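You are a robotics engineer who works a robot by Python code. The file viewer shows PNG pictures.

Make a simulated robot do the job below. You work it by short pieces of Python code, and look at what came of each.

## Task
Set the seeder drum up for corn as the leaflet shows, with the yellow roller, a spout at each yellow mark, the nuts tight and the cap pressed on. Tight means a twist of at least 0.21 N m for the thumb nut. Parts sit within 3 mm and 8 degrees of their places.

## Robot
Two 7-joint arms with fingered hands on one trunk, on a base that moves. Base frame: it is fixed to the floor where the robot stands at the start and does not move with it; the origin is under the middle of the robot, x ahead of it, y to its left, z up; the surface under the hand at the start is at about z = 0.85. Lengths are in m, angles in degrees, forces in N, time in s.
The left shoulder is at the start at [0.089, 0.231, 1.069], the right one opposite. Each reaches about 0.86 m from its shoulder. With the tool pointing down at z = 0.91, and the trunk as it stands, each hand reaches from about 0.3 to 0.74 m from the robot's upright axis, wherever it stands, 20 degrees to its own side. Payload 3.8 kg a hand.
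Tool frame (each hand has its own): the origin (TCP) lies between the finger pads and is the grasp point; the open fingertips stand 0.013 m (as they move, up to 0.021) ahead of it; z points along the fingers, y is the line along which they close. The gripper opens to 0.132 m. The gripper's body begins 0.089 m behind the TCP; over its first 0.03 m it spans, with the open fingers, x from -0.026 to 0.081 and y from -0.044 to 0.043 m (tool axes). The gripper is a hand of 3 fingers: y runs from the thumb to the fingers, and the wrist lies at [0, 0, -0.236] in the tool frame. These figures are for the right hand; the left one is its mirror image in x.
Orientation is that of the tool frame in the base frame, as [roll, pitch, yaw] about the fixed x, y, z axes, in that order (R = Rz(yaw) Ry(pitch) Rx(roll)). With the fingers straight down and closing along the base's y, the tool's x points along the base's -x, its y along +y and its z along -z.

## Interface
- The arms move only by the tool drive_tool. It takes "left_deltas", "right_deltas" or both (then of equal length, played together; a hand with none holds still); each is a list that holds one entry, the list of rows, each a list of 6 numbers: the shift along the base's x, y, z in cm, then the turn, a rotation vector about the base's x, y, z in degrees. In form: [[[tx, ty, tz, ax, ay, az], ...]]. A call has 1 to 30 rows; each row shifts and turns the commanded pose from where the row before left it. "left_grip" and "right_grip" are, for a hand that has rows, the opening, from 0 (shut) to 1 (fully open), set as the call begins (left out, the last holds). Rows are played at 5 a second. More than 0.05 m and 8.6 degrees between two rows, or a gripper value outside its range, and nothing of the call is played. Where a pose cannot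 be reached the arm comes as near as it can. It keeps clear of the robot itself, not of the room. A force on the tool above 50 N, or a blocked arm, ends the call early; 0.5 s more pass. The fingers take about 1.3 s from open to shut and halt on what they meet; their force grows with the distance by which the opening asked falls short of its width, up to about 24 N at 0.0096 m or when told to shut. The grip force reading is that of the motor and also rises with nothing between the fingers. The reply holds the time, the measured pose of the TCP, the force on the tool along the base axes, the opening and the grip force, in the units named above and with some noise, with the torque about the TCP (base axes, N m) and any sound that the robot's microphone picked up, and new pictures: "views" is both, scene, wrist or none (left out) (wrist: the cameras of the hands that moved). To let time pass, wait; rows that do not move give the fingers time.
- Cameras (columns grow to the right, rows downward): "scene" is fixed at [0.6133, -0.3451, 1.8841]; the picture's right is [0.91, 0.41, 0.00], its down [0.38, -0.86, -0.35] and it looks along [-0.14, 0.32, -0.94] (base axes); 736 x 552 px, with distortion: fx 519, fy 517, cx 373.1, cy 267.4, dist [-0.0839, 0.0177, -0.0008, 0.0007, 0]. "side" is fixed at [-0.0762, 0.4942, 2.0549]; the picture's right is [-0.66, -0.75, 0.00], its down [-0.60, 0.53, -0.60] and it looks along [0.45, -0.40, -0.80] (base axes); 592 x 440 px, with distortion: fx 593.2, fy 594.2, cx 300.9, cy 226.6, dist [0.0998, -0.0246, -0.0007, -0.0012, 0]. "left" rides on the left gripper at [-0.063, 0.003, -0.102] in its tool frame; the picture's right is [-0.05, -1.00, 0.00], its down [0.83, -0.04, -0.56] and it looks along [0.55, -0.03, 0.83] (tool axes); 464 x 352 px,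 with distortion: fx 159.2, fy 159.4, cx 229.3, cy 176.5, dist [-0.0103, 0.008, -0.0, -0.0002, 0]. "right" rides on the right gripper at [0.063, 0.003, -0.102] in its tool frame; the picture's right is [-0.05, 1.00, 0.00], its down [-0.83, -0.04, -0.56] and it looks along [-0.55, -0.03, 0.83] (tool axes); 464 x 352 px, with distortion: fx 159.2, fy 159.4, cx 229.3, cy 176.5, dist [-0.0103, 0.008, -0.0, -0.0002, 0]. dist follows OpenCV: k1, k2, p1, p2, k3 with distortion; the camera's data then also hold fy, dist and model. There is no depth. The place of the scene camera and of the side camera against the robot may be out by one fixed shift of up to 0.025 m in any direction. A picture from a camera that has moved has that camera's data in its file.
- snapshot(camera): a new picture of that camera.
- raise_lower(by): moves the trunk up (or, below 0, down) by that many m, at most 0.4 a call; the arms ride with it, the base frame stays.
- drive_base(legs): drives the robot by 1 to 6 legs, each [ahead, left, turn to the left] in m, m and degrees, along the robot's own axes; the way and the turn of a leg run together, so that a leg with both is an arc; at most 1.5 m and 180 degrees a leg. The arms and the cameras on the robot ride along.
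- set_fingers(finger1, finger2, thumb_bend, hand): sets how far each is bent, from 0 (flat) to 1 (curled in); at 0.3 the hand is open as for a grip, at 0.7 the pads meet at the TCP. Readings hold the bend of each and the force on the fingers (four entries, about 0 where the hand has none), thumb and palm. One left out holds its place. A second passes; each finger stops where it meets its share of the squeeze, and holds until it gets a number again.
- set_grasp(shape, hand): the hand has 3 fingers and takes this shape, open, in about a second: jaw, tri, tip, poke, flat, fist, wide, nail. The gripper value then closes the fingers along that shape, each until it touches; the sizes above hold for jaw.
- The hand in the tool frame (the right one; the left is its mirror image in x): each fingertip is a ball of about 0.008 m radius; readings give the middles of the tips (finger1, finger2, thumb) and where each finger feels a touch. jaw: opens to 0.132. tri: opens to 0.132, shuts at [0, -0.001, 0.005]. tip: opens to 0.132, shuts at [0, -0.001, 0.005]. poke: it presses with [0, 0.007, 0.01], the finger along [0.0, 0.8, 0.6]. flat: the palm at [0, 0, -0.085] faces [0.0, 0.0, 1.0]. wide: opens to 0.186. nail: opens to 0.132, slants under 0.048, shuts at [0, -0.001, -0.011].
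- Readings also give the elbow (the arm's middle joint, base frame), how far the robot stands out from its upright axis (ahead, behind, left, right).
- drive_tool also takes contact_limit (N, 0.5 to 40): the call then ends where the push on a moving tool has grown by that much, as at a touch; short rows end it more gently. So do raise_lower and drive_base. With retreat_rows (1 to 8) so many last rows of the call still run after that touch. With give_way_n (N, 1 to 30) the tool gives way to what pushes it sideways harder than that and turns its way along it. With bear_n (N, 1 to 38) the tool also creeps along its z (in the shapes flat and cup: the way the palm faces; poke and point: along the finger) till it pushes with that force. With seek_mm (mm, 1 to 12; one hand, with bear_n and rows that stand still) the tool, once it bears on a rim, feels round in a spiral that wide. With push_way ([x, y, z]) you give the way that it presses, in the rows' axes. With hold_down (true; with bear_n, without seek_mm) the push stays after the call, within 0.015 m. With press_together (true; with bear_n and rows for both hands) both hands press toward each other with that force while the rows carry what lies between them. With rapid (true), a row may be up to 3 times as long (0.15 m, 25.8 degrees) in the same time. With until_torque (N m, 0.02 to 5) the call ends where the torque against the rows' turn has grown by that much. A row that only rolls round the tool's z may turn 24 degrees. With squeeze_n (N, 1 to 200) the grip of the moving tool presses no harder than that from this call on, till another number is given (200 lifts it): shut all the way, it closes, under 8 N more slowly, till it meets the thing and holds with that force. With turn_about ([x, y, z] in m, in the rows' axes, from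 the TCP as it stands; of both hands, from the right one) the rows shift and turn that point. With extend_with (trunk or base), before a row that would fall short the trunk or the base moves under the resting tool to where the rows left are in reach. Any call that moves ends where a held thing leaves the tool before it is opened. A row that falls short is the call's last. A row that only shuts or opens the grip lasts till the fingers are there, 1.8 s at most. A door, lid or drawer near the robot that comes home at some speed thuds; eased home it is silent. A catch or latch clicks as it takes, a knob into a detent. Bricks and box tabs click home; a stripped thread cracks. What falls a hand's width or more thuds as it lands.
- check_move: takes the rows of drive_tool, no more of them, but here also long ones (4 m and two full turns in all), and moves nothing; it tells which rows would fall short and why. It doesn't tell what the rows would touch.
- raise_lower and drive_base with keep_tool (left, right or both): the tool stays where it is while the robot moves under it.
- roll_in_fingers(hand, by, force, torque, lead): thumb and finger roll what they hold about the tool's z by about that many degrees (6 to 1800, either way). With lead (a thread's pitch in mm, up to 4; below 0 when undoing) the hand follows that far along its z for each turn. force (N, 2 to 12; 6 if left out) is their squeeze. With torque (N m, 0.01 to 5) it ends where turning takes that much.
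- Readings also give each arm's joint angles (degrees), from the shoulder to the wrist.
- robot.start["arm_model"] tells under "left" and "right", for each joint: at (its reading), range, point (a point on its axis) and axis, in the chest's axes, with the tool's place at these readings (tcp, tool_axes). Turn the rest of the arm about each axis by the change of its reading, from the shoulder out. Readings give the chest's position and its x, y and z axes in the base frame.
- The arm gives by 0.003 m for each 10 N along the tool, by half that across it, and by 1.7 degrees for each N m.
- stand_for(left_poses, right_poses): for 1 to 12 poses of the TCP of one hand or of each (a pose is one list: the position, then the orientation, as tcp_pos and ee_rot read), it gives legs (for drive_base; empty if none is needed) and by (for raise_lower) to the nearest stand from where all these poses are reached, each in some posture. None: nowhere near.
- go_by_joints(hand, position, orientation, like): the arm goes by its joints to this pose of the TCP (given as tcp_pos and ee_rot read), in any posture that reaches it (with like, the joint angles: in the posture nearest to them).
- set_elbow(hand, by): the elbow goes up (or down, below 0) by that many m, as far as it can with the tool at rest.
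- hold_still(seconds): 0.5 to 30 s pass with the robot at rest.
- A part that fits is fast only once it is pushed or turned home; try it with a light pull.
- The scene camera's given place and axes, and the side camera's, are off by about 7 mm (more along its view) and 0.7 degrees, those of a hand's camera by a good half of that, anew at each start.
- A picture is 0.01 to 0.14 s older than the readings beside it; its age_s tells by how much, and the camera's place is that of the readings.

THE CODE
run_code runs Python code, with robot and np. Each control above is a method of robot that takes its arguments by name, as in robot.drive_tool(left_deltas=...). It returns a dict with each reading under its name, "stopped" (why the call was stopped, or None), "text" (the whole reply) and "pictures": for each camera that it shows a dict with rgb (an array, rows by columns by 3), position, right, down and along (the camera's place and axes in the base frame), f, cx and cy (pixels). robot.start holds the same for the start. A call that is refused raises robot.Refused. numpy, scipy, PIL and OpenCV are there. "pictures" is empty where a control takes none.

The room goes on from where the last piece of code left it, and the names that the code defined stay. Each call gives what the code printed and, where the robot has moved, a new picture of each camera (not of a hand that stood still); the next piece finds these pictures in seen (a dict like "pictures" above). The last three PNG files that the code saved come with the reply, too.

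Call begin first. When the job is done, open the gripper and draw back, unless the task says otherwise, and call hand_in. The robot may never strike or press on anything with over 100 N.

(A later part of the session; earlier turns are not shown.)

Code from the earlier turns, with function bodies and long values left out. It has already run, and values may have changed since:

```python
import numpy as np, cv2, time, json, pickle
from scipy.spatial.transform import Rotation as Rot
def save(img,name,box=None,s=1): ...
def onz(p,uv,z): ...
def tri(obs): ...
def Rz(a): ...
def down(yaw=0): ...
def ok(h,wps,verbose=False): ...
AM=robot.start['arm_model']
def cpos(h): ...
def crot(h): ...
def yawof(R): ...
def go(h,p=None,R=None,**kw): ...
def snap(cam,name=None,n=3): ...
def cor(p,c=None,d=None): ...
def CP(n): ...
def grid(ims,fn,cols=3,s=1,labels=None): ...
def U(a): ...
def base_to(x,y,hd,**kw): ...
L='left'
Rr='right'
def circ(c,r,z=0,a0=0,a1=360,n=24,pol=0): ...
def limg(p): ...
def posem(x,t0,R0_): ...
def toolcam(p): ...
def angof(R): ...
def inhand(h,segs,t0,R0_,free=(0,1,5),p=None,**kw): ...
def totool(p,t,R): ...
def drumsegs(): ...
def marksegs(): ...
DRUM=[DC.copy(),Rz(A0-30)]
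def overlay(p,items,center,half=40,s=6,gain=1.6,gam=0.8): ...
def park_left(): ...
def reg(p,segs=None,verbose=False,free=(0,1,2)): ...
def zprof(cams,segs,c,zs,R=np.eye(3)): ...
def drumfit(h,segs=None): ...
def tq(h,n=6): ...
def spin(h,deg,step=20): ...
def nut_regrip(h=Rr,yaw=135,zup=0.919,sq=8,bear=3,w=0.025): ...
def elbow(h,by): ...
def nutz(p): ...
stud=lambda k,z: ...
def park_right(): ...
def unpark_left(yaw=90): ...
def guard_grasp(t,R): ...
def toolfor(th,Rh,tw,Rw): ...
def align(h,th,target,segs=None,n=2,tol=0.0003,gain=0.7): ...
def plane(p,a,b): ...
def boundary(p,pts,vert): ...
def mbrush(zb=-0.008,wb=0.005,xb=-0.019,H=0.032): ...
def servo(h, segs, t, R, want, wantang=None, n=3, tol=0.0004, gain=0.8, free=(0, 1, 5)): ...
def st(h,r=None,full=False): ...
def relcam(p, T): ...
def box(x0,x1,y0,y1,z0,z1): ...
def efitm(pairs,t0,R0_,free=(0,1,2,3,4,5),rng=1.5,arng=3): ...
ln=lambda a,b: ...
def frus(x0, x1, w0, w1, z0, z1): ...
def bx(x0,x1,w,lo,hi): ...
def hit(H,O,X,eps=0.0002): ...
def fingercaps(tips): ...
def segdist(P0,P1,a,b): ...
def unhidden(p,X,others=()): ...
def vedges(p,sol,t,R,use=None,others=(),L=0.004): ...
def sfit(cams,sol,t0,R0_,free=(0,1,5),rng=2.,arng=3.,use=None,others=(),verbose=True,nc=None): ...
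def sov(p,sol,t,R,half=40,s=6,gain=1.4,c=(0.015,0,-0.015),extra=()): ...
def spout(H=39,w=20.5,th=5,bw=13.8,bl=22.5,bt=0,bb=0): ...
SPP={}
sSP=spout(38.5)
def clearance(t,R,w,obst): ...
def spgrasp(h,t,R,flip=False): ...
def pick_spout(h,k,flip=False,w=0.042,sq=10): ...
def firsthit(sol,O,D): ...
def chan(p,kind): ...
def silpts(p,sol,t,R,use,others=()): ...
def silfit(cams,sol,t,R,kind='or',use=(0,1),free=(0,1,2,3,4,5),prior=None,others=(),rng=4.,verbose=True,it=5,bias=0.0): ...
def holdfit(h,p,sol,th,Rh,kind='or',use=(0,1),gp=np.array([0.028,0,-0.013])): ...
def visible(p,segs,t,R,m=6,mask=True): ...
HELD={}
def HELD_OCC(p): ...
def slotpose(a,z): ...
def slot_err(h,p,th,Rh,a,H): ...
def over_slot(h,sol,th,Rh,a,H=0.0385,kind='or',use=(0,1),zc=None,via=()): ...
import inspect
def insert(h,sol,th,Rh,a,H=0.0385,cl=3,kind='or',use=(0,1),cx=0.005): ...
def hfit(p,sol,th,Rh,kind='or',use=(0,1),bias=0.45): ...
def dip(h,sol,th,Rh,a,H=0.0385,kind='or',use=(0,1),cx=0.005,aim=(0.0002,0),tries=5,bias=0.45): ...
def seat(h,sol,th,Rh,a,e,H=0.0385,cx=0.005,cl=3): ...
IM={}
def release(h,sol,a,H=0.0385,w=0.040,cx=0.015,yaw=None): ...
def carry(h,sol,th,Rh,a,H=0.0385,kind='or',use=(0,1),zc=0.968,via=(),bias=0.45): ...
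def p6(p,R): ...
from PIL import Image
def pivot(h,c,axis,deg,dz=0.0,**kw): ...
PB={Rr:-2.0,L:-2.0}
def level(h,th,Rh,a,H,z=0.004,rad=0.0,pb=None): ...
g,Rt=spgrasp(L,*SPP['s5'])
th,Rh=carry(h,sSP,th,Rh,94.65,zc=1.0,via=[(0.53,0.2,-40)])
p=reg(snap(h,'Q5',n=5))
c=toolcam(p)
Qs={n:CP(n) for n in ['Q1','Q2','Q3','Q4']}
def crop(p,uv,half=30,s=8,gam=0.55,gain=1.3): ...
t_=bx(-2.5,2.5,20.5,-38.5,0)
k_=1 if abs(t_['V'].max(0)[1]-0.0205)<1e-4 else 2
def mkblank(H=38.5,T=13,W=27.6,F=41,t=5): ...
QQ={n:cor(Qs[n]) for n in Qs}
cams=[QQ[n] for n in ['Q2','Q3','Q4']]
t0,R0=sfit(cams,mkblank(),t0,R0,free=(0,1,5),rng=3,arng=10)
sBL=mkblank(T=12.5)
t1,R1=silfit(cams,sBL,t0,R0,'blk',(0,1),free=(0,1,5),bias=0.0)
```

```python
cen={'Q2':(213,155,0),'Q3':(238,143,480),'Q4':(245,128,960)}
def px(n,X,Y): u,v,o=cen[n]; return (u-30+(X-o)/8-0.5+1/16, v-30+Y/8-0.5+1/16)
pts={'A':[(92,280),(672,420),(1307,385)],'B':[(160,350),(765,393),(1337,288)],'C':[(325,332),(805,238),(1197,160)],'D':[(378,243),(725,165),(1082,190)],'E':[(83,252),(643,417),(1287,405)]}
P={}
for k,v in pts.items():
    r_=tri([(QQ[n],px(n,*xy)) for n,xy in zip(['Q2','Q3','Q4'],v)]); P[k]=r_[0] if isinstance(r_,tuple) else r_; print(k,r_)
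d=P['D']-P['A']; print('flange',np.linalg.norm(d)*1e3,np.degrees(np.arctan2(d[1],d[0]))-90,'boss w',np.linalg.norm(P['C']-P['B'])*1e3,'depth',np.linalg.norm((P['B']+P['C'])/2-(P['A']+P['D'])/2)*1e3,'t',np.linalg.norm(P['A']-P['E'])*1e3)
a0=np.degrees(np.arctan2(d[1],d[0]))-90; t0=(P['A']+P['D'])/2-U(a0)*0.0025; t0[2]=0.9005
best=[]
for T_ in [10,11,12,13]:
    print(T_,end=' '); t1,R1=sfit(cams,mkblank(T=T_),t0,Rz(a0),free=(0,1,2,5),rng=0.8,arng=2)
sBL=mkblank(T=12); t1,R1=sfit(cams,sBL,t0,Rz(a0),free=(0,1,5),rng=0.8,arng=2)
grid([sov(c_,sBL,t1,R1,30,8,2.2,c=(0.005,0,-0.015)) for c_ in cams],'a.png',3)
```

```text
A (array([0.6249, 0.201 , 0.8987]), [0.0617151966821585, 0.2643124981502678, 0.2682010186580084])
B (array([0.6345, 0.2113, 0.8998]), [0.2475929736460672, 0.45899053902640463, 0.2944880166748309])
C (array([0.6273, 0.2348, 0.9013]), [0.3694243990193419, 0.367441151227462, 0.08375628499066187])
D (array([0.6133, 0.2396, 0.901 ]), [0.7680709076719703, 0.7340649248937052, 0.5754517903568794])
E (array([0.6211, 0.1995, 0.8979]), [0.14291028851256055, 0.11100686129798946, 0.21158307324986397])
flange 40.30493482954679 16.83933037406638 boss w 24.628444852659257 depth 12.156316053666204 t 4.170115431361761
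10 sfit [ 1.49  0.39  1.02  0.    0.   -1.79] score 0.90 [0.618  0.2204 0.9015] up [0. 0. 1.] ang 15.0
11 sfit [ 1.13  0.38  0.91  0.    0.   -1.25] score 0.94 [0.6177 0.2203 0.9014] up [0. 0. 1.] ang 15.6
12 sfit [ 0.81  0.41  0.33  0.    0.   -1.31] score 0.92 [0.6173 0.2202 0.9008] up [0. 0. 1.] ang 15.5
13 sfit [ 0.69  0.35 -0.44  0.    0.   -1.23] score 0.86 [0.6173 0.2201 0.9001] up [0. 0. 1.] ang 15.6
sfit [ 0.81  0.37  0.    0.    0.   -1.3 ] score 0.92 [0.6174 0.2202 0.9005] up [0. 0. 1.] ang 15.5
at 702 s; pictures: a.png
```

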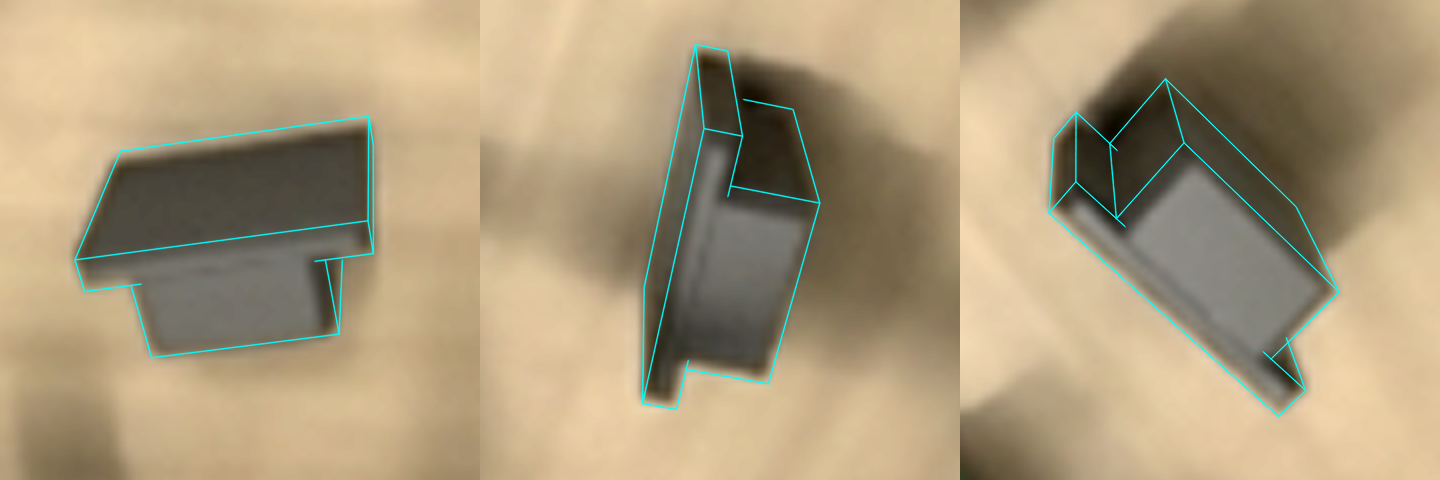

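```python
import cv2
sBL=mkblank(T=11.5)
BLP={'b4':(t1,R1)}
def proj_(p,X):
    Xc=(X-np.array(p['position']))@np.array([p['right'],p['down'],p['along']]).T
    x,y=Xc[:,0]/Xc[:,2],Xc[:,1]/Xc[:,2]; k1,k2,p1,p2,k3=p['dist']; r2=x*x+y*y; f=1+k1*r2+k2*r2*r2
    return np.c_[p['f']*(x*f+2*p1*x*y+p2*(r2+2*x*x))+p['cx'],p['fy']*(y*f+p1*(r2+2*y*y)+2*p2*x*y)+p['cy']],Xc[:,2]
def darkmap(p):
    a=p['rgb'].astype(float); s=a.sum(2)+1; chroma=(a.max(2)-a.min(2))/(s/3+12)
    return np.clip((75-s/3)/20,-1,1)*0.5+np.clip((0.30-chroma)/0.12,-1,1)*0.5-0.3
def coarse(cams,sol,c0,rng=0.012,step=0.002,angs=range(0,360,10)):
    D=[darkmap(p) for p in cams]; out=[]
    for a in angs:
        R=Rz(a)
        for dx in np.arange(-rng,rng+1e-6,step):
            for dy in np.arange(-rng,rng+1e-6,step):
                t=np.array([c0[0]+dx,c0[1]+dy,0.9005])-R[:,0]*0.005; sc=0
                for p,d in zip(cams,D):
                    uv=[proj_(p,s['V']@R.T+t)[0] for s in sol]; al=np.vstack(uv); lo=np.maximum(np.floor(al.min(0)).astype(int),0); hi=np.minimum(np.ceil(al.max(0)).astype(int)+1,d.shape[::-1])
                    if (hi<=lo).any(): continue
                    m=np.zeros((hi[1]-lo[1],hi[0]-lo[0]),np.uint8)
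                    for u in uv: cv2.fillConvexPoly(m,cv2.convexHull(np.int32((u-lo)*8)),1,shift=3)
                    sc+=(d[lo[1]:hi[1],lo[0]:hi[0]]*m).sum()
                out.append((sc,a,t))
    out.sort(key=lambda o:-o[0]); return out[0][2],Rz(out[0][1])
P3=reg(CP('P3')); P1=reg(CP('P1'))
sets={'b3':((0.65,0.30),[QQ['Q1'],QQ['Q2'],QQ['Q3'],P3]),'b2':((0.56,0.37),[QQ['Q1'],QQ['Q2'],P3]),'b1':((0.41,0.385),[QQ['Q1'],QQ['Q4']]),'b5':((0.60,0.025),[QQ['Q2'],QQ['Q3'],QQ['Q4'],P1]),'b6':((0.71,0.05),[QQ['Q2'],QQ['Q3'],P3])}
ims=[]
import time; t_0=time.time()
for k,(c0,cs) in sets.items():
    t,R=coarse(cs,sBL,c0,rng=0.016,step=0.004,angs=range(0,360,15)); t,R=coarse(cs,sBL,t+R[:,0]*0.005,rng=0.003,step=0.0015,angs=np.arange(-12,13,4)+angof(R))
    print(k,end=' '); t,R=sfit(cs,sBL,t,R,free=(0,1,5),rng=1.2,arng=3); BLP[k]=(t,R)
    ims+=[sov(c_,sBL,t,R,30,5,2.2,c=(0.005,0,-0.015)) for c_ in (cs+cs)[:4]]
grid(ims,'a.png',4); print(time.time()-t_0)
```

```text
b3 sfit [-0.56 -0.46  0.    0.    0.    1.59] score 0.98 [0.657  0.3023 0.9005] up [0. 0. 1.] ang -174.4
b2 sfit [-0.43 -0.8   0.    0.    0.   -1.66] score 0.72 [0.5594 0.3745 0.9005] up [0. 0. 1.] ang -42.7
b1 sfit [-2.9  -2.09  0.    0.    0.    2.46] score 1.16 [0.4204 0.377  0.9005] up [0. 0. 1.] ang 114.5
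b5 sfit [ 2.67 -0.83  0.    0.    0.   24.25] score 0.83 [0.602  0.0249 0.9005] up [0. 0. 1.] ang -73.8
b6 sfit [-0.11  2.54  0.    0.    0.    2.05] score 1.04 [0.7035 0.0368 0.9005] up [0. 0. 1.] ang -1.0
21.91105818748474
at 702 s; pictures: a.png
```

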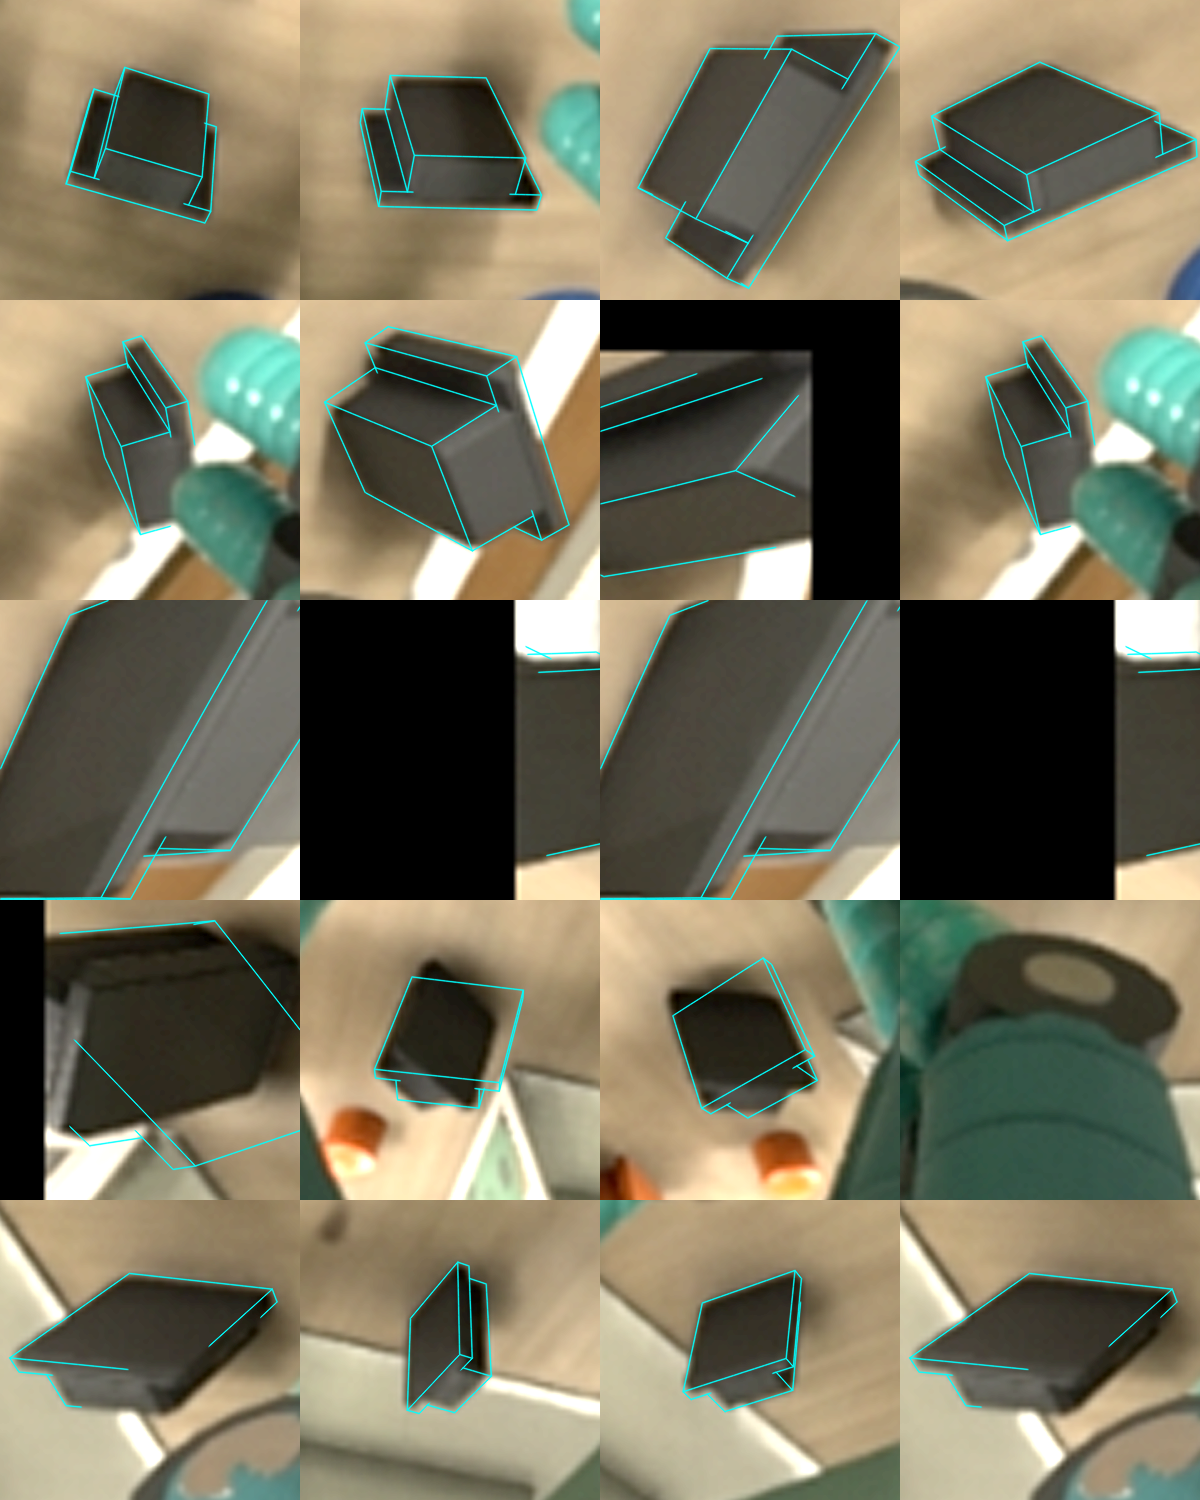

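```python
h=L; BIAS={L:1.2,Rr:0.45}
th[2]=-0.0095
th,Rh=hfit(snap(h,n=5),sSP,th,Rh,bias=1.2); print(th*1e3,Rot.from_matrix(Rh).as_euler('xyz',degrees=True)); HELD[h]=(sSP,th,Rh)
PB[L]=-1.0
level(h,th,Rh,94.65,0.0385,z=0.004,rad=0.0003)
okk,th,Rh,e=dip(h,sSP,th,Rh,94.65,tries=3,aim=(0.0003,0),bias=1.2); print(okk)
if okk: e=seat(h,sSP,th,Rh,94.65,e,cl=3.5)
else: save(IM['dip'],'a.png')
```

```text
[-29.7462  -0.1217 -10.4301] [179.7374   1.6278  -1.2201]
slot err rad,tan,z mm [0.13 0.08 4.98] rot [ 0.3 -1.3  0. ] reg [ 0.9 -0.2 -1. ]
slot err rad,tan,z mm [0.21 0.54 2.05] rot [ 0.6 -1.4 -0.3] reg [ 1.  -0.6 -0.7]
slot err rad,tan,z mm [0.25 0.45 2.15] rot [ 0.6 -1.5 -0.3] reg [ 1.  -0.6 -0.6]
 dip: slot err rad,tan,z mm [ 0.15  0.07 -2.99] rot [ 0.7 -1.1 -0.8] reg [ 0.8 -0.2 -0.7]
   moved in hand [ 0.02 -0.07  0.26] None
 dip2: slot err rad,tan,z mm [ 0.3   0.17 -6.25] rot [ 0.2 -0.7 -0.5] reg [ 0.2 -0.   0.1]
   moved in hand [0.06 0.35 0.25] None
True
L t711 [0.4426 0.3408 0.8984] yaw -86.6 z [-0.001 -0.014 -1.   ] F [-0.9, 0.4, 0.3] T [-0.01, 0.0, -0.02] w 0.0196 g 9.9 j [102, 99, -64, 115, -76, 90, -134] STOP: stopped in row 15 (left hand): the force on the tool changed by as much as was asked; the commanded pose now l
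stopped in row 15 (left hand): the force on the tool changed by as much as was asked; the commanded pose now lies on the row's line, as far along as the tool got
slot err rad,tan,z mm [  0.32  -0.32 -38.58] rot [ 0.3 -0.7 -0.5] reg [ 0.8  0.2 -0.5]
at 711 s; pictures: scene, left, side, a.png
```

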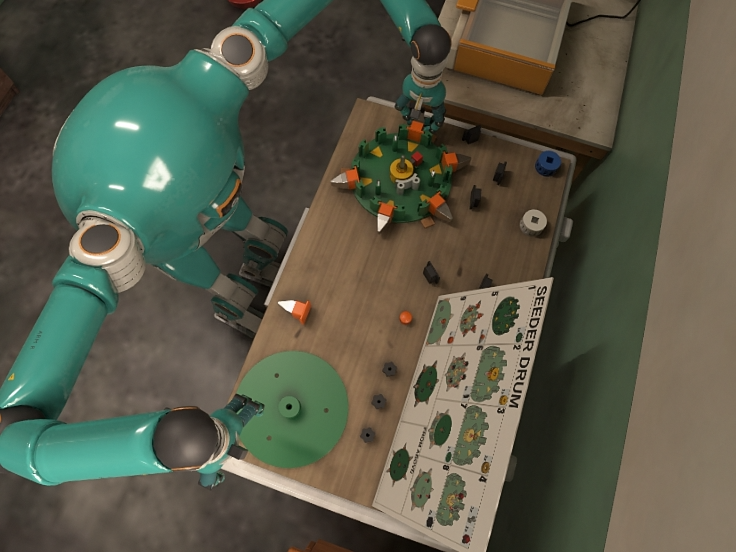

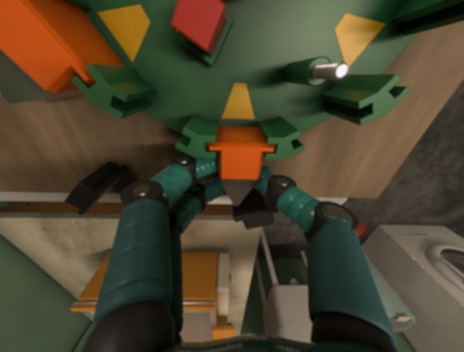

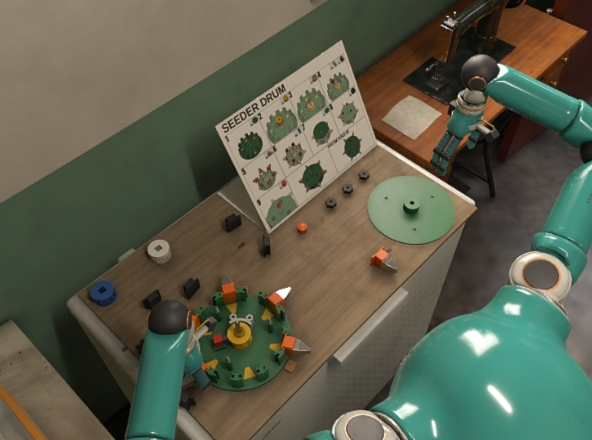

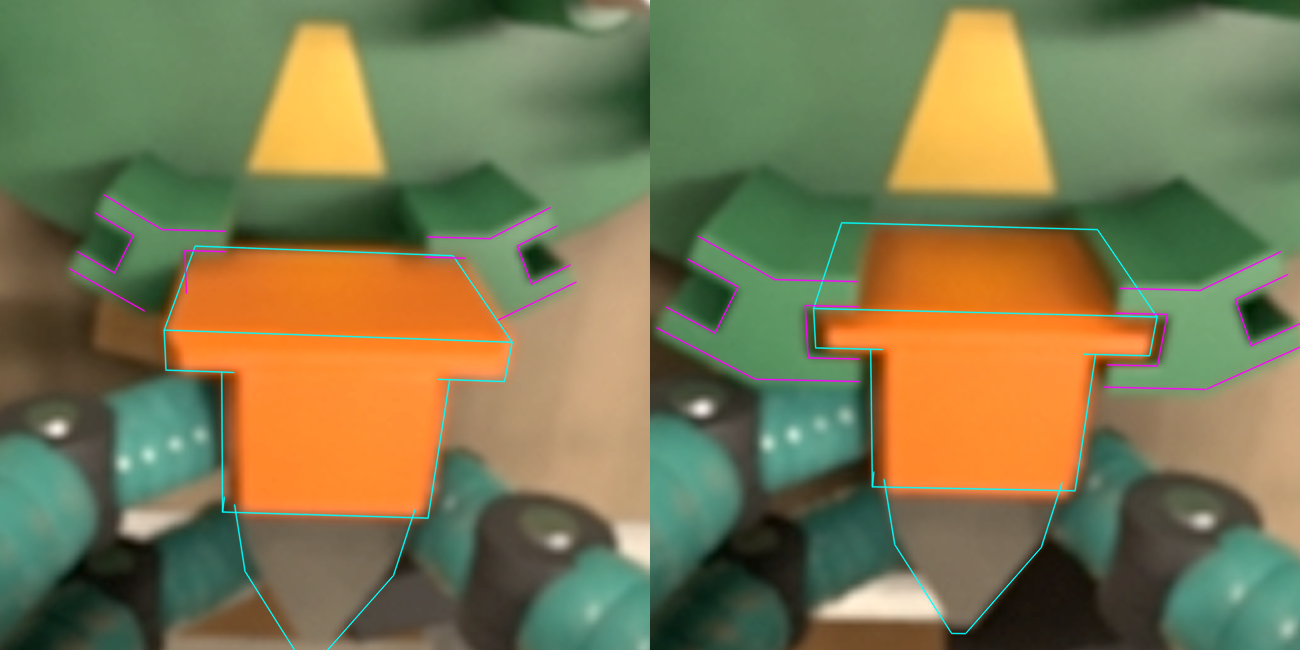

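```python
release(h,sSP,94.65,w=0.034)
go(h,np.r_[cpos(h)[:2],0.955],down(-85),step=0.012,tail=2); Q6=reg(snap(h,'Q6',n=5))
go(h,np.r_[cpos(h)[:2],1.0],step=0.015,quiet=True)
g,Rt=spgrasp(L,*SPP['s4'])
go(h,(0.45,0.05,1.0),down(-20),step=0.03,astep=8,quiet=True)
go(h,np.r_[g[:2],0.96],Rt,step=0.025,astep=8)
th,Rh=pick_spout(h,'s4',w=0.044)
th,Rh=hfit(snap(h,n=5),sSP,th,Rh,bias=1.2); print(th*1e3,Rot.from_matrix(Rh).as_euler('xyz',degrees=True))
```

```text
sfit [ 0.33  1.19 -0.08  0.    0.   -1.03] score 0.84 [0.444  0.3116 0.9084] up [0. 0. 1.] ang 93.6
seated err [ 0.33  1.19 -0.08]
left hand would fall short: row 1, 2 (row 1: joint 1, 7 at its end (1 is at the shoulder); short by 0.004 m and 42.0 degrees; another posture of the arm reaches the last pose; with extend_with the robot looks for a place from which the rows are in reach)
Traceback (most recent call last):
  File "code120", line 2, in <module>
    go(h,np.r_[cpos(h)[:2],0.955],down(-85),step=0.012,tail=2); Q6=reg(snap(h,'Q6',n=5))
    ~~^^^^^^^^^^^^^^^^^^^^^^^^^^^^^^^^^^^^^^^^^^^^^^^^^^^^^^^^
Short
at 714 s; pictures: scene, left, side, r.png
```

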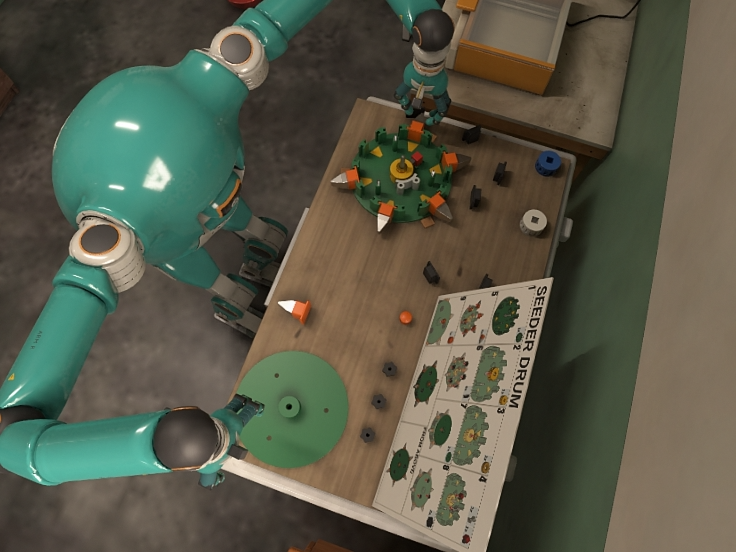

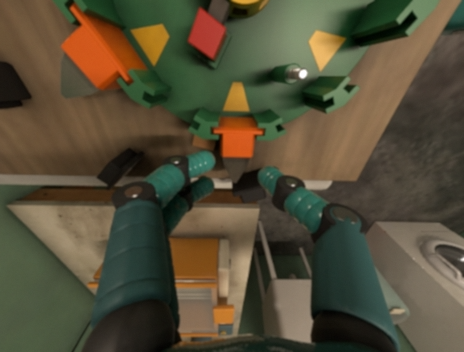

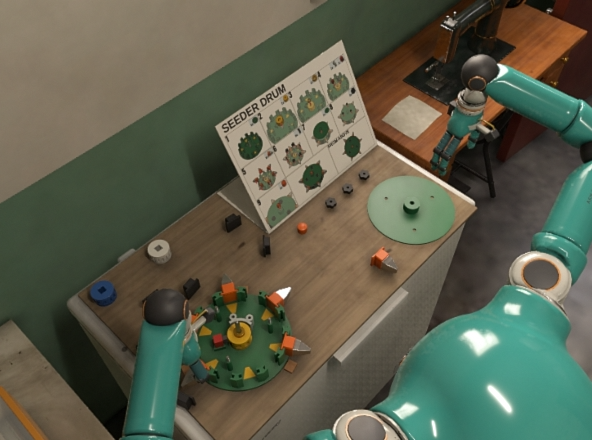

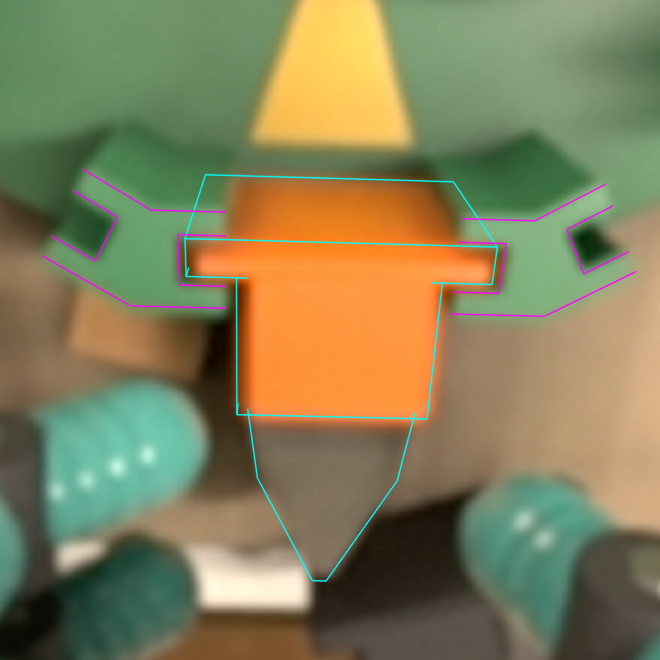

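```python
st(h,full=True); print(cpos(h),yawof(crot(h)),AM[L]['range'])
for dz,yw in [(0.02,None),(0.02,-85),(0.02,-75),(0.06,-60)]:
    print(dz,yw,ok(h,[(cpos(h)+[0,0,dz],crot(h) if yw is None else down(yw))],verbose=True))
print(robot.check_move(left_deltas=[[[0,0,1,0,0,0],[0,0,1,0,0,0]]])['text'])
```

```text
L t714 [0.4429 0.3406 0.9347] yaw -86.6 z [-0.003 -0.014 -1.   ] F [-0.4, -0.08, -0.16] T [0.02, 0.01, -0.02] w 0.0333 g 0.0 j [105, 98, -61, 112, -73, 96, -134] 
   el [0.2056, 0.5238, 1.1311] tips [[-0.0121, 0.0252, 0.0053], [0.0123, 0.0248, 0.0049], [-0.0003, -0.0263, 0.0037]] ff [0.0, 0.1, 0.0, 0.0, 0.1, 0.0] bend [0.6, 0.6, 0.6]
[0.4427 0.3407 0.9345] -86.60209433183472 [[-66.0, 170.0], [-23.0, 147.0], [-147.0, 147.0], [2.0, 144.0], [-164.0, 164.0], [-115.0, 115.0], [-172.0, 172.0]]
every row is in reach
0.02 None True
left hand would fall short: row 1, 2 (row 1: joint 1, 7 at its end (1 is at the shoulder); short by 0.004 m and 42.0 degrees; another posture of the arm reaches the last pose; with extend_with the robot looks for a place from which the rows are in reach)
0.02 -85 False
left hand would fall short: row 1, 2 (row 1: joint 1, 7 at its end (1 is at the shoulder); short by 0.004 m and 40.0 degrees; another posture of the arm reaches the last pose; with extend_with the robot looks for a place from which the rows are in reach)
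0.02 -75 False
left hand would fall short: row 1, 2 (row 1: joint 1, 7 at its end (1 is at the shoulder); short by 0.01 m and 34.0 degrees; another posture of the arm reaches the last pose; with extend_with the robot looks for a place from which the rows are in reach)
0.06 -60 False
every row is in reach
left fingertips at the last pose, as now bent (base frame): [[0.469, 0.331, 0.95], [0.467, 0.354, 0.949], [0.417, 0.339, 0.95]]
at 714 s; pictures: scene, side
```

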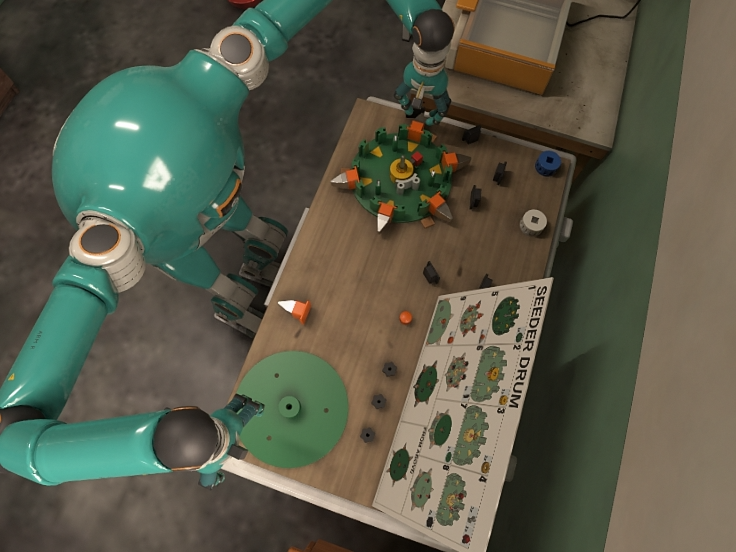

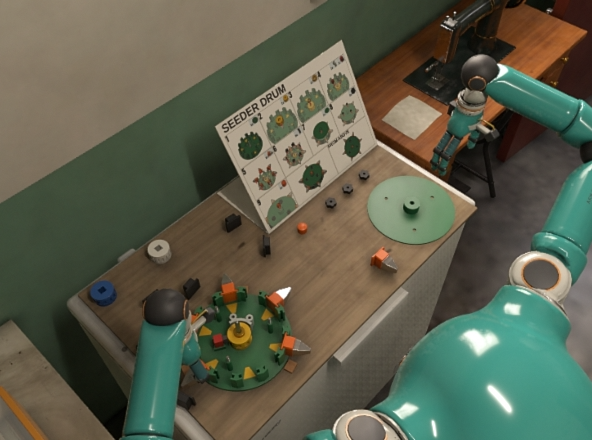

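```python
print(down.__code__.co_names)
R0=np.diag([-1.,1,-1])
_RD=np.diag([-1.,1,-1])
def down(yaw): return Rz(yaw)@_RD
print(np.degrees(Rot.from_matrix(down(-86.6).T@crot(L)).magnitude()))
import types
mine={'t0','t1','R1','R0','P','d','c','g','e','p','T','s','s2','px','crop','cen','pts','cams','D','t_','k_','a0','best','ims','sets','obst','o','r_','T_','b','P1','P3','QQ','Qs','IM','PB','level','dip','seat','release','carry','insert','pivot','coarse','darkmap','proj_','p6','hfit','Rt','pt','tw','Rw','time','cv2','Image','im1','im2','q','er','a','k','n','t','R','th','Rh','h','r','v','uv','cs','c0','c_','rv','okk','dz','yw','hh','ex'}
def names(co):
    import dis
    s_={i.argval for i in dis.get_instructions(co) if i.opname in('LOAD_GLOBAL','LOAD_NAME')}
    for c_ in co.co_consts:
        if isinstance(c_,types.CodeType): s_|=names(c_)
    return s_
for n_,f_ in list(globals().items()):
    if isinstance(f_,types.FunctionType) and f_.__code__.co_filename.startswith('code'):
        x_=names(f_.__code__)&mine
        if x_: print(n_,f_.__code__.co_filename,x_)
```

```text
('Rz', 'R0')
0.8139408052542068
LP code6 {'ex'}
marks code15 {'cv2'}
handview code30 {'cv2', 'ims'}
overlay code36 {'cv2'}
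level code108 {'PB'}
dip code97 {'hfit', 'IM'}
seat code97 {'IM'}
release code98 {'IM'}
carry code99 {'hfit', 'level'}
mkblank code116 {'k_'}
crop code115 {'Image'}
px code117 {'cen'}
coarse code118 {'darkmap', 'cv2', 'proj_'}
at 714 s; pictures: none, as the robot has not moved
```

```python
go(h,np.r_[cpos(h)[:2],0.955],down(-85),step=0.012,tail=2); Q6=reg(snap(h,'Q6',n=5))
go(h,np.r_[cpos(h)[:2],1.0],step=0.015,quiet=True)
g,Rt=spgrasp(L,*SPP['s4'])
go(h,(0.45,0.05,1.0),down(-20),step=0.03,astep=8,quiet=True)
go(h,np.r_[g[:2],0.96],Rt,step=0.025,astep=8)
th,Rh=pick_spout(h,'s4',w=0.044)
th,Rh=hfit(snap(h,n=5),sSP,th,Rh,bias=1.2); print(th*1e3,Rot.from_matrix(Rh).as_euler('xyz',degrees=True))
```

```text
L t715 [0.443  0.3401 0.9548] yaw -85.3 z [ 0.004 -0.001 -1.   ] F [-0.09, -0.23, -0.1] T [-0.02, 0.03, -0.02] w 0.0333 g 0.0 j [107, 98, -59, 111, -72, 100, -132] 
L t721 [ 0.3705 -0.1565  0.9607] yaw 5.1 z [-0.004  0.003 -1.   ] F [0.4, 1.2, -1.4] T [0.04, -0.01, 0.02] w 0.0333 g 0.0 j [139, 20, -74, 84, -70, 92, 11] 
sfit [-0.07 -0.16  0.    0.    0.   -0.14] score 0.78 [ 0.3996 -0.1558  0.9005] up [0. 0. 1.] ang -175.1
L t724 [ 0.3705 -0.1568  0.8906] yaw 5.1 z [-0.002  0.003 -1.   ] F [-0.23, 0.04, 0.01] T [0.03, 0.03, 0.0] w 0.0429 g 0.1 j [133, 19, -79, 88, -76, 87, 13] 
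sfit [0.32 0.03 0.   0.   0.   0.69] score 0.69 [ 0.3993 -0.1559  0.9005] up [0. 0. 1.] ang -174.4
before [-27.7739  -1.5252  -9.0746]
L t728 [ 0.3706 -0.1568  0.8907] yaw 5.1 z [-0.002  0.003 -1.   ] F [0.17, -0.17, 0.28] T [0.03, 0.02, -0.01] w 0.0214 g 10.3 j [133, 19, -79, 88, -76, 87, 13] 
   el [0.3854, 0.1431, 1.1389] tips [[-0.0114, 0.0192, 0.0052], [0.012, 0.0139, 0.0053], [0.0009, -0.0193, 0.0034]] ff [4.5, 3.6, 0.0, 0.1, 8.1, 0.1] bend [0.63, 0.66, 0.63]
   >> left_touch: [[-0.0113, 0.0131, 0.006], [0.0089, 0.0091, 0.0042], [-0.0006, -0.013, 0.0046]]
sfit [ 0.15 -1.15  0.    0.    0.    1.22] score 0.78 [-0.0276 -0.0004 -0.0091] up [ 0.003  0.003 -1.   ] ang -1.7
sfit [ 0.59  0.28  0.   -0.98  1.39 -0.36] score 0.79 [-0.027  -0.0007 -0.0091] up [ 0.027 -0.015 -1.   ] ang -1.4
L t730 [ 0.3718 -0.1582  0.9121] yaw 5.1 z [-0.002  0.003 -1.   ] F [-0.01, -0.04, -0.91] T [0.02, -0.01, 0.01] w 0.0214 g 9.8 j [135, 19, -77, 87, -75, 88, 13] 
sfit [-0.13  0.16  0.    0.52 -0.4  -0.54] score 0.80 [-0.0272 -0.0008 -0.0091] up [ 0.02  -0.006 -1.   ] ang -0.8
[-29.6018  -0.312   -8.8963] [-178.7084    3.521    -0.2706]
at 730 s; pictures: scene, left, side, a.png
```

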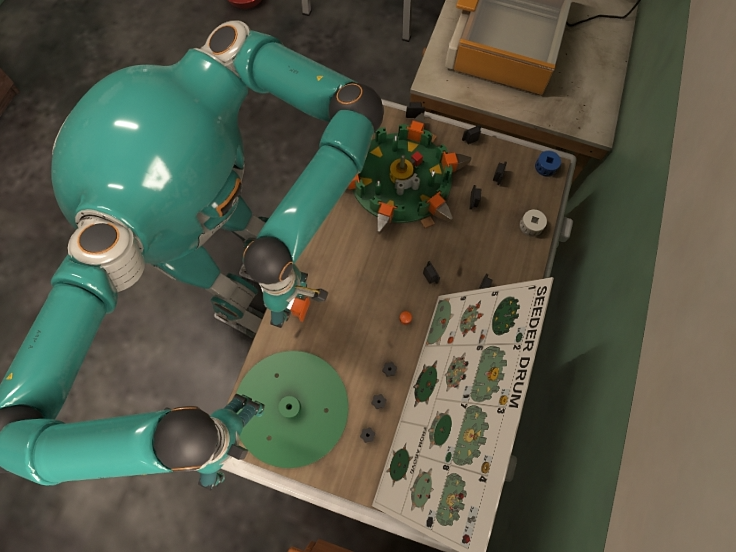

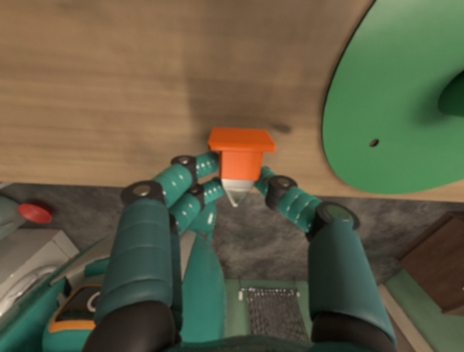

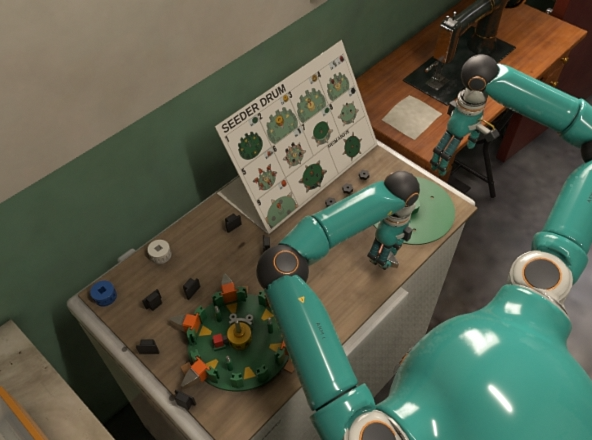

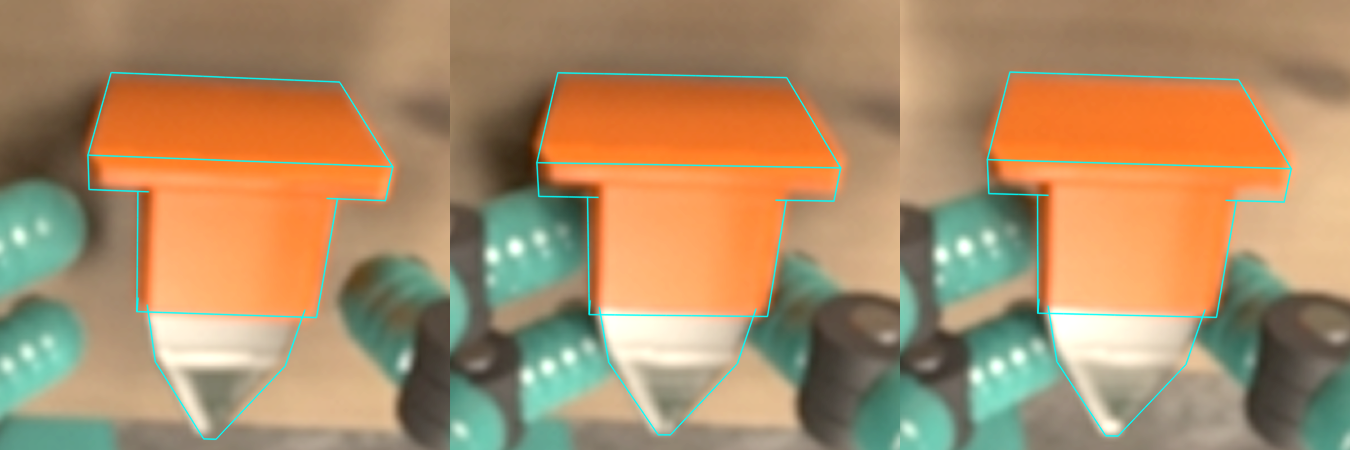

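```python
HELD[h]=(sSP,th,Rh)
go(h,np.r_[cpos(h)[:2],0.985],step=0.015,quiet=True)
go(h,(0.41,0.05,0.985),down(-10),step=0.025,quiet=True)
base_to(-0.05,-0.02,0)
th,Rh=carry(h,sSP,th,Rh,154.65,zc=0.985,bias=1.2)
okk,th,Rh,e=dip(h,sSP,th,Rh,154.65,tries=3,aim=(0.0003,0),bias=1.2); print(okk)
if okk: e=seat(h,sSP,th,Rh,154.65,e,cl=3.5)
else: save(IM['dip'],'a.png')
```

```text
[-0.0515, -0.02, -0.1] [-0.0029, -0.02, 1.0534] None
L t735 [0.3704 0.0374 0.9854] yaw -9.2 z [ 0.     0.002 -1.   ] F [-0.23, 0.12, 0.07] T [0.0, 0.02, 0.01] w 0.0213 g 10.4 j [130, 55, -68, 110, -68, 98, -12] 
R t735 [ 0.3846 -0.4343  1.0191] yaw 0.5 z [-0.002  0.002 -1.   ] F [-0.08, -0.28, 0.09] T [0.02, 0.0, 0.03] w 0.0964 g 0.1 j [118, 105, -64, 103, 111, -108, -60] 
L t740 [0.3385 0.2695 0.9531] yaw -25.6 z [ 0.063 -0.001 -0.998] F [0.01, 0.16, -0.86] T [-0.01, 0.02, 0.01] w 0.0208 g 9.9 j [110, 101, -59, 130, -69, 94, -57] 
inhand [-29.2  -0.9  -9.1] [-179.3    3.2    0. ]
slot err rad,tan,z mm [-0.61 -0.17 15.35] rot [-0.7  0.2 -0.4] reg [ 0.9 -0.1  0.1]
slot err rad,tan,z mm [ 0.77 -0.81  4.18] rot [ 0.6 -0.6  0.1] reg [ 0.6  0.3 -0.6]
slot err rad,tan,z mm [0.04 0.02 2.07] rot [ 0.7 -0.5  0.2] reg [ 0.9  0.  -0.2]
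 dip: slot err rad,tan,z mm [-0.16 -0.02 -1.44] rot [ 0.8 -0.4 -0.2] reg [ 0.8  0.4 -0.2]
   moved in hand [-0.11 -0.01 -0.08] None
 dip2: slot err rad,tan,z mm [ 0.95  0.01 -6.09] rot [ 1.  -0.3  0.1] reg [1.  0.3 0.1]
   moved in hand [-0.07 -0.15  0.08] None
True
L t748 [0.3385 0.2696 0.8982] yaw -25.4 z [ 0.041 -0.008 -0.999] F [-0.13, 0.56, 1.95] T [-0.02, 0.02, 0.01] w 0.0208 g 10.0 j [103, 101, -62, 133, -75, 87, -56] 
None
slot err rad,tan,z mm [  0.03  -0.62 -39.45] rot [ 0.9 -0.3  0.1] reg [1.1 0.4 0.3]
at 748 s; pictures: scene, right, left, side, a.png
```

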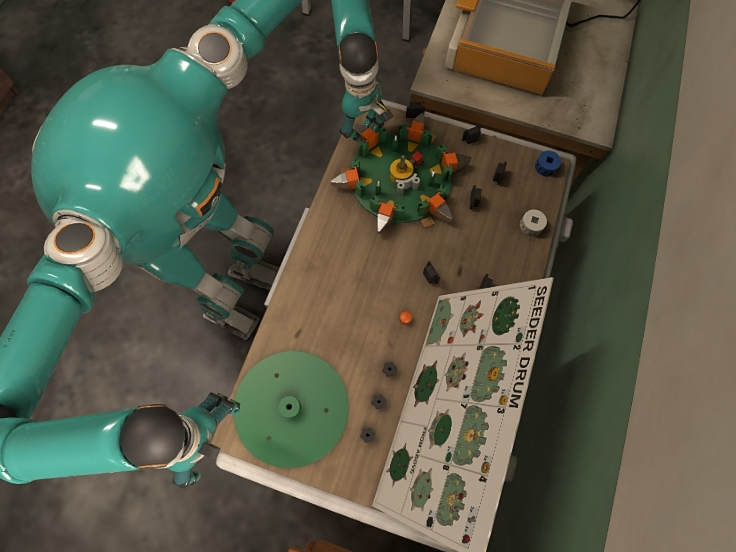

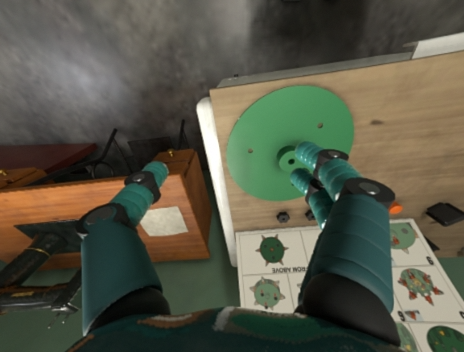

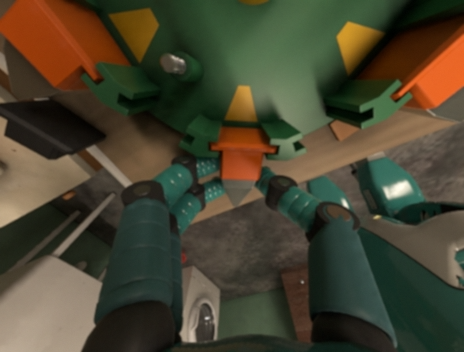

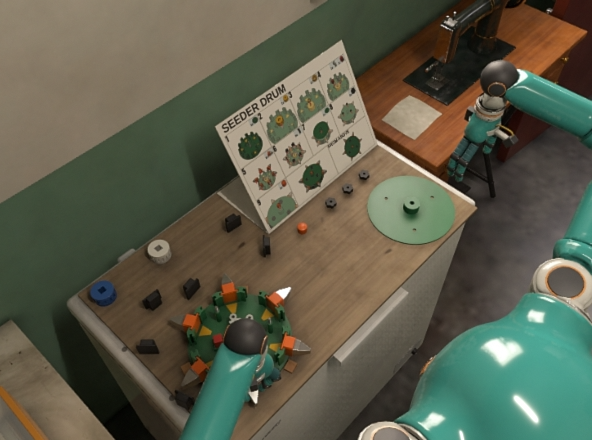

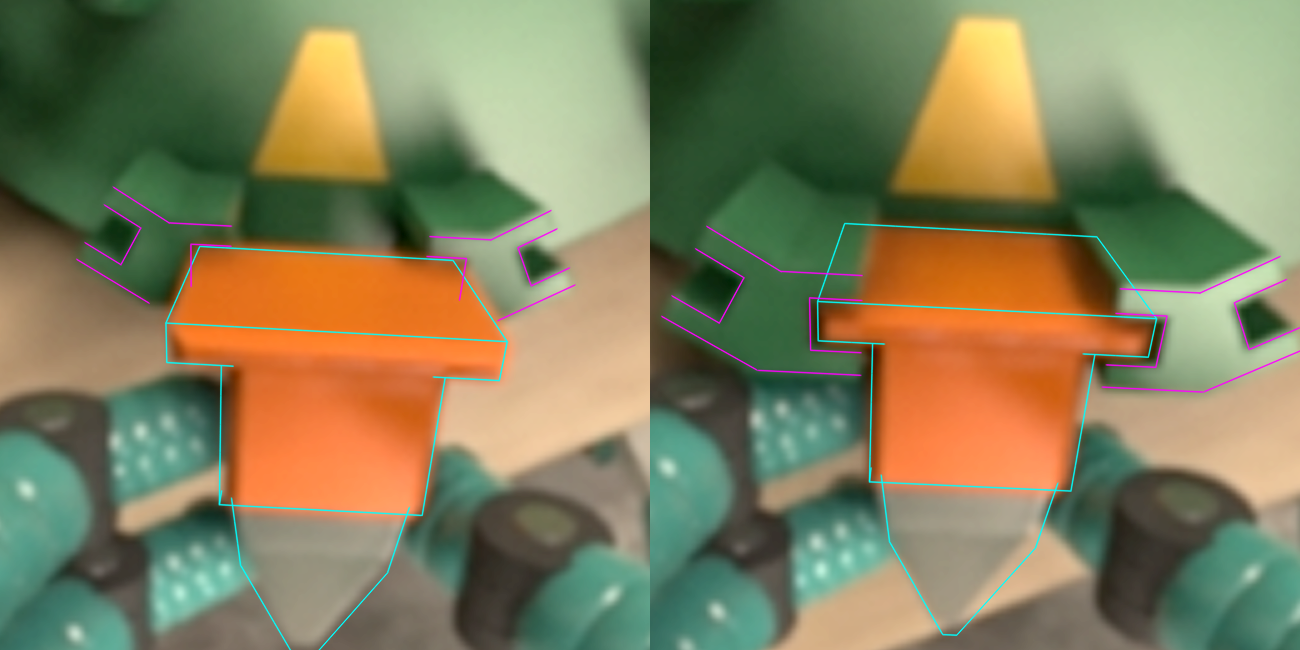

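```python
release(h,sSP,154.65,w=0.036)
go(h,np.r_[cpos(h)[:2],0.965],down(-25),step=0.012,tail=2); Q7=reg(snap(h,'Q7',n=5))
w=0.0165
tips=[[0.012,w/2+0.008,0.005],[-0.012,w/2+0.008,0.005],[0,-w/2-0.009,0.004]]
for a_,b_,r_ in fingercaps(tips): print((a_*1e3).round(1),(b_*1e3).round(1),r_)
# stud size from the pictures
S_=DRUM[0]+U(124.65)*0.068
ims=[]
for pp in [Q6,Q7]:
    ims.append(overlay(pp,[(circ(0.003,0.06),np.r_[S_[:2],0.87],np.eye(3)),(circ(0.007,0.04),np.r_[S_[:2],0.87],np.eye(3))],np.r_[S_[:2],0.92],30,10) if False else crop(pp,proj_(pp,np.array([np.r_[S_[:2],0.915]]))[0][0],30,10,0.7,1.3))
    print([proj_(pp,np.array([np.r_[S_[:2],z]]))[0][0].round(1) for z in (0.915,0.87,0.91,0.93)],proj_(pp,np.array([np.r_[S_[:2],0.93]]))[1])
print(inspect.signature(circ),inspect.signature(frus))
grid(ims,'a.png',2)
```

```text
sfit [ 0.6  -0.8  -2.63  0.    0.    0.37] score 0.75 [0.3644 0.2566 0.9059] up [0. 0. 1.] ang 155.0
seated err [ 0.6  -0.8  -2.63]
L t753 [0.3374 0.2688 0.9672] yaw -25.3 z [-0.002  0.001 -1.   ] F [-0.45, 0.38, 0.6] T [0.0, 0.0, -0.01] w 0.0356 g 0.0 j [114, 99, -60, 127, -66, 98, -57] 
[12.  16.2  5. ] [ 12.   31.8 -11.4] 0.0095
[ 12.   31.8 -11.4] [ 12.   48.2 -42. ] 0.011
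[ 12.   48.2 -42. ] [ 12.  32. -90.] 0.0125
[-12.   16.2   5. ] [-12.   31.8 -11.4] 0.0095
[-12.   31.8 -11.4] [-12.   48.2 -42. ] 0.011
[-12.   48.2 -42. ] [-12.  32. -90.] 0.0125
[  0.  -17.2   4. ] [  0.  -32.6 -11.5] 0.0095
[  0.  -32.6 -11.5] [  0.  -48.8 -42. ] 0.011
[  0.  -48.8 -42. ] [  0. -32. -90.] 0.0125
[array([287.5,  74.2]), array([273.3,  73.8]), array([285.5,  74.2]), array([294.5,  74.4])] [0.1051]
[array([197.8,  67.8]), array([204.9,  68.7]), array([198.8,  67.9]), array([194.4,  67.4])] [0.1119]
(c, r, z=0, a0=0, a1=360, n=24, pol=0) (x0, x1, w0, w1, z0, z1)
at 753 s; pictures: scene, left, side, r.png, a.png
```

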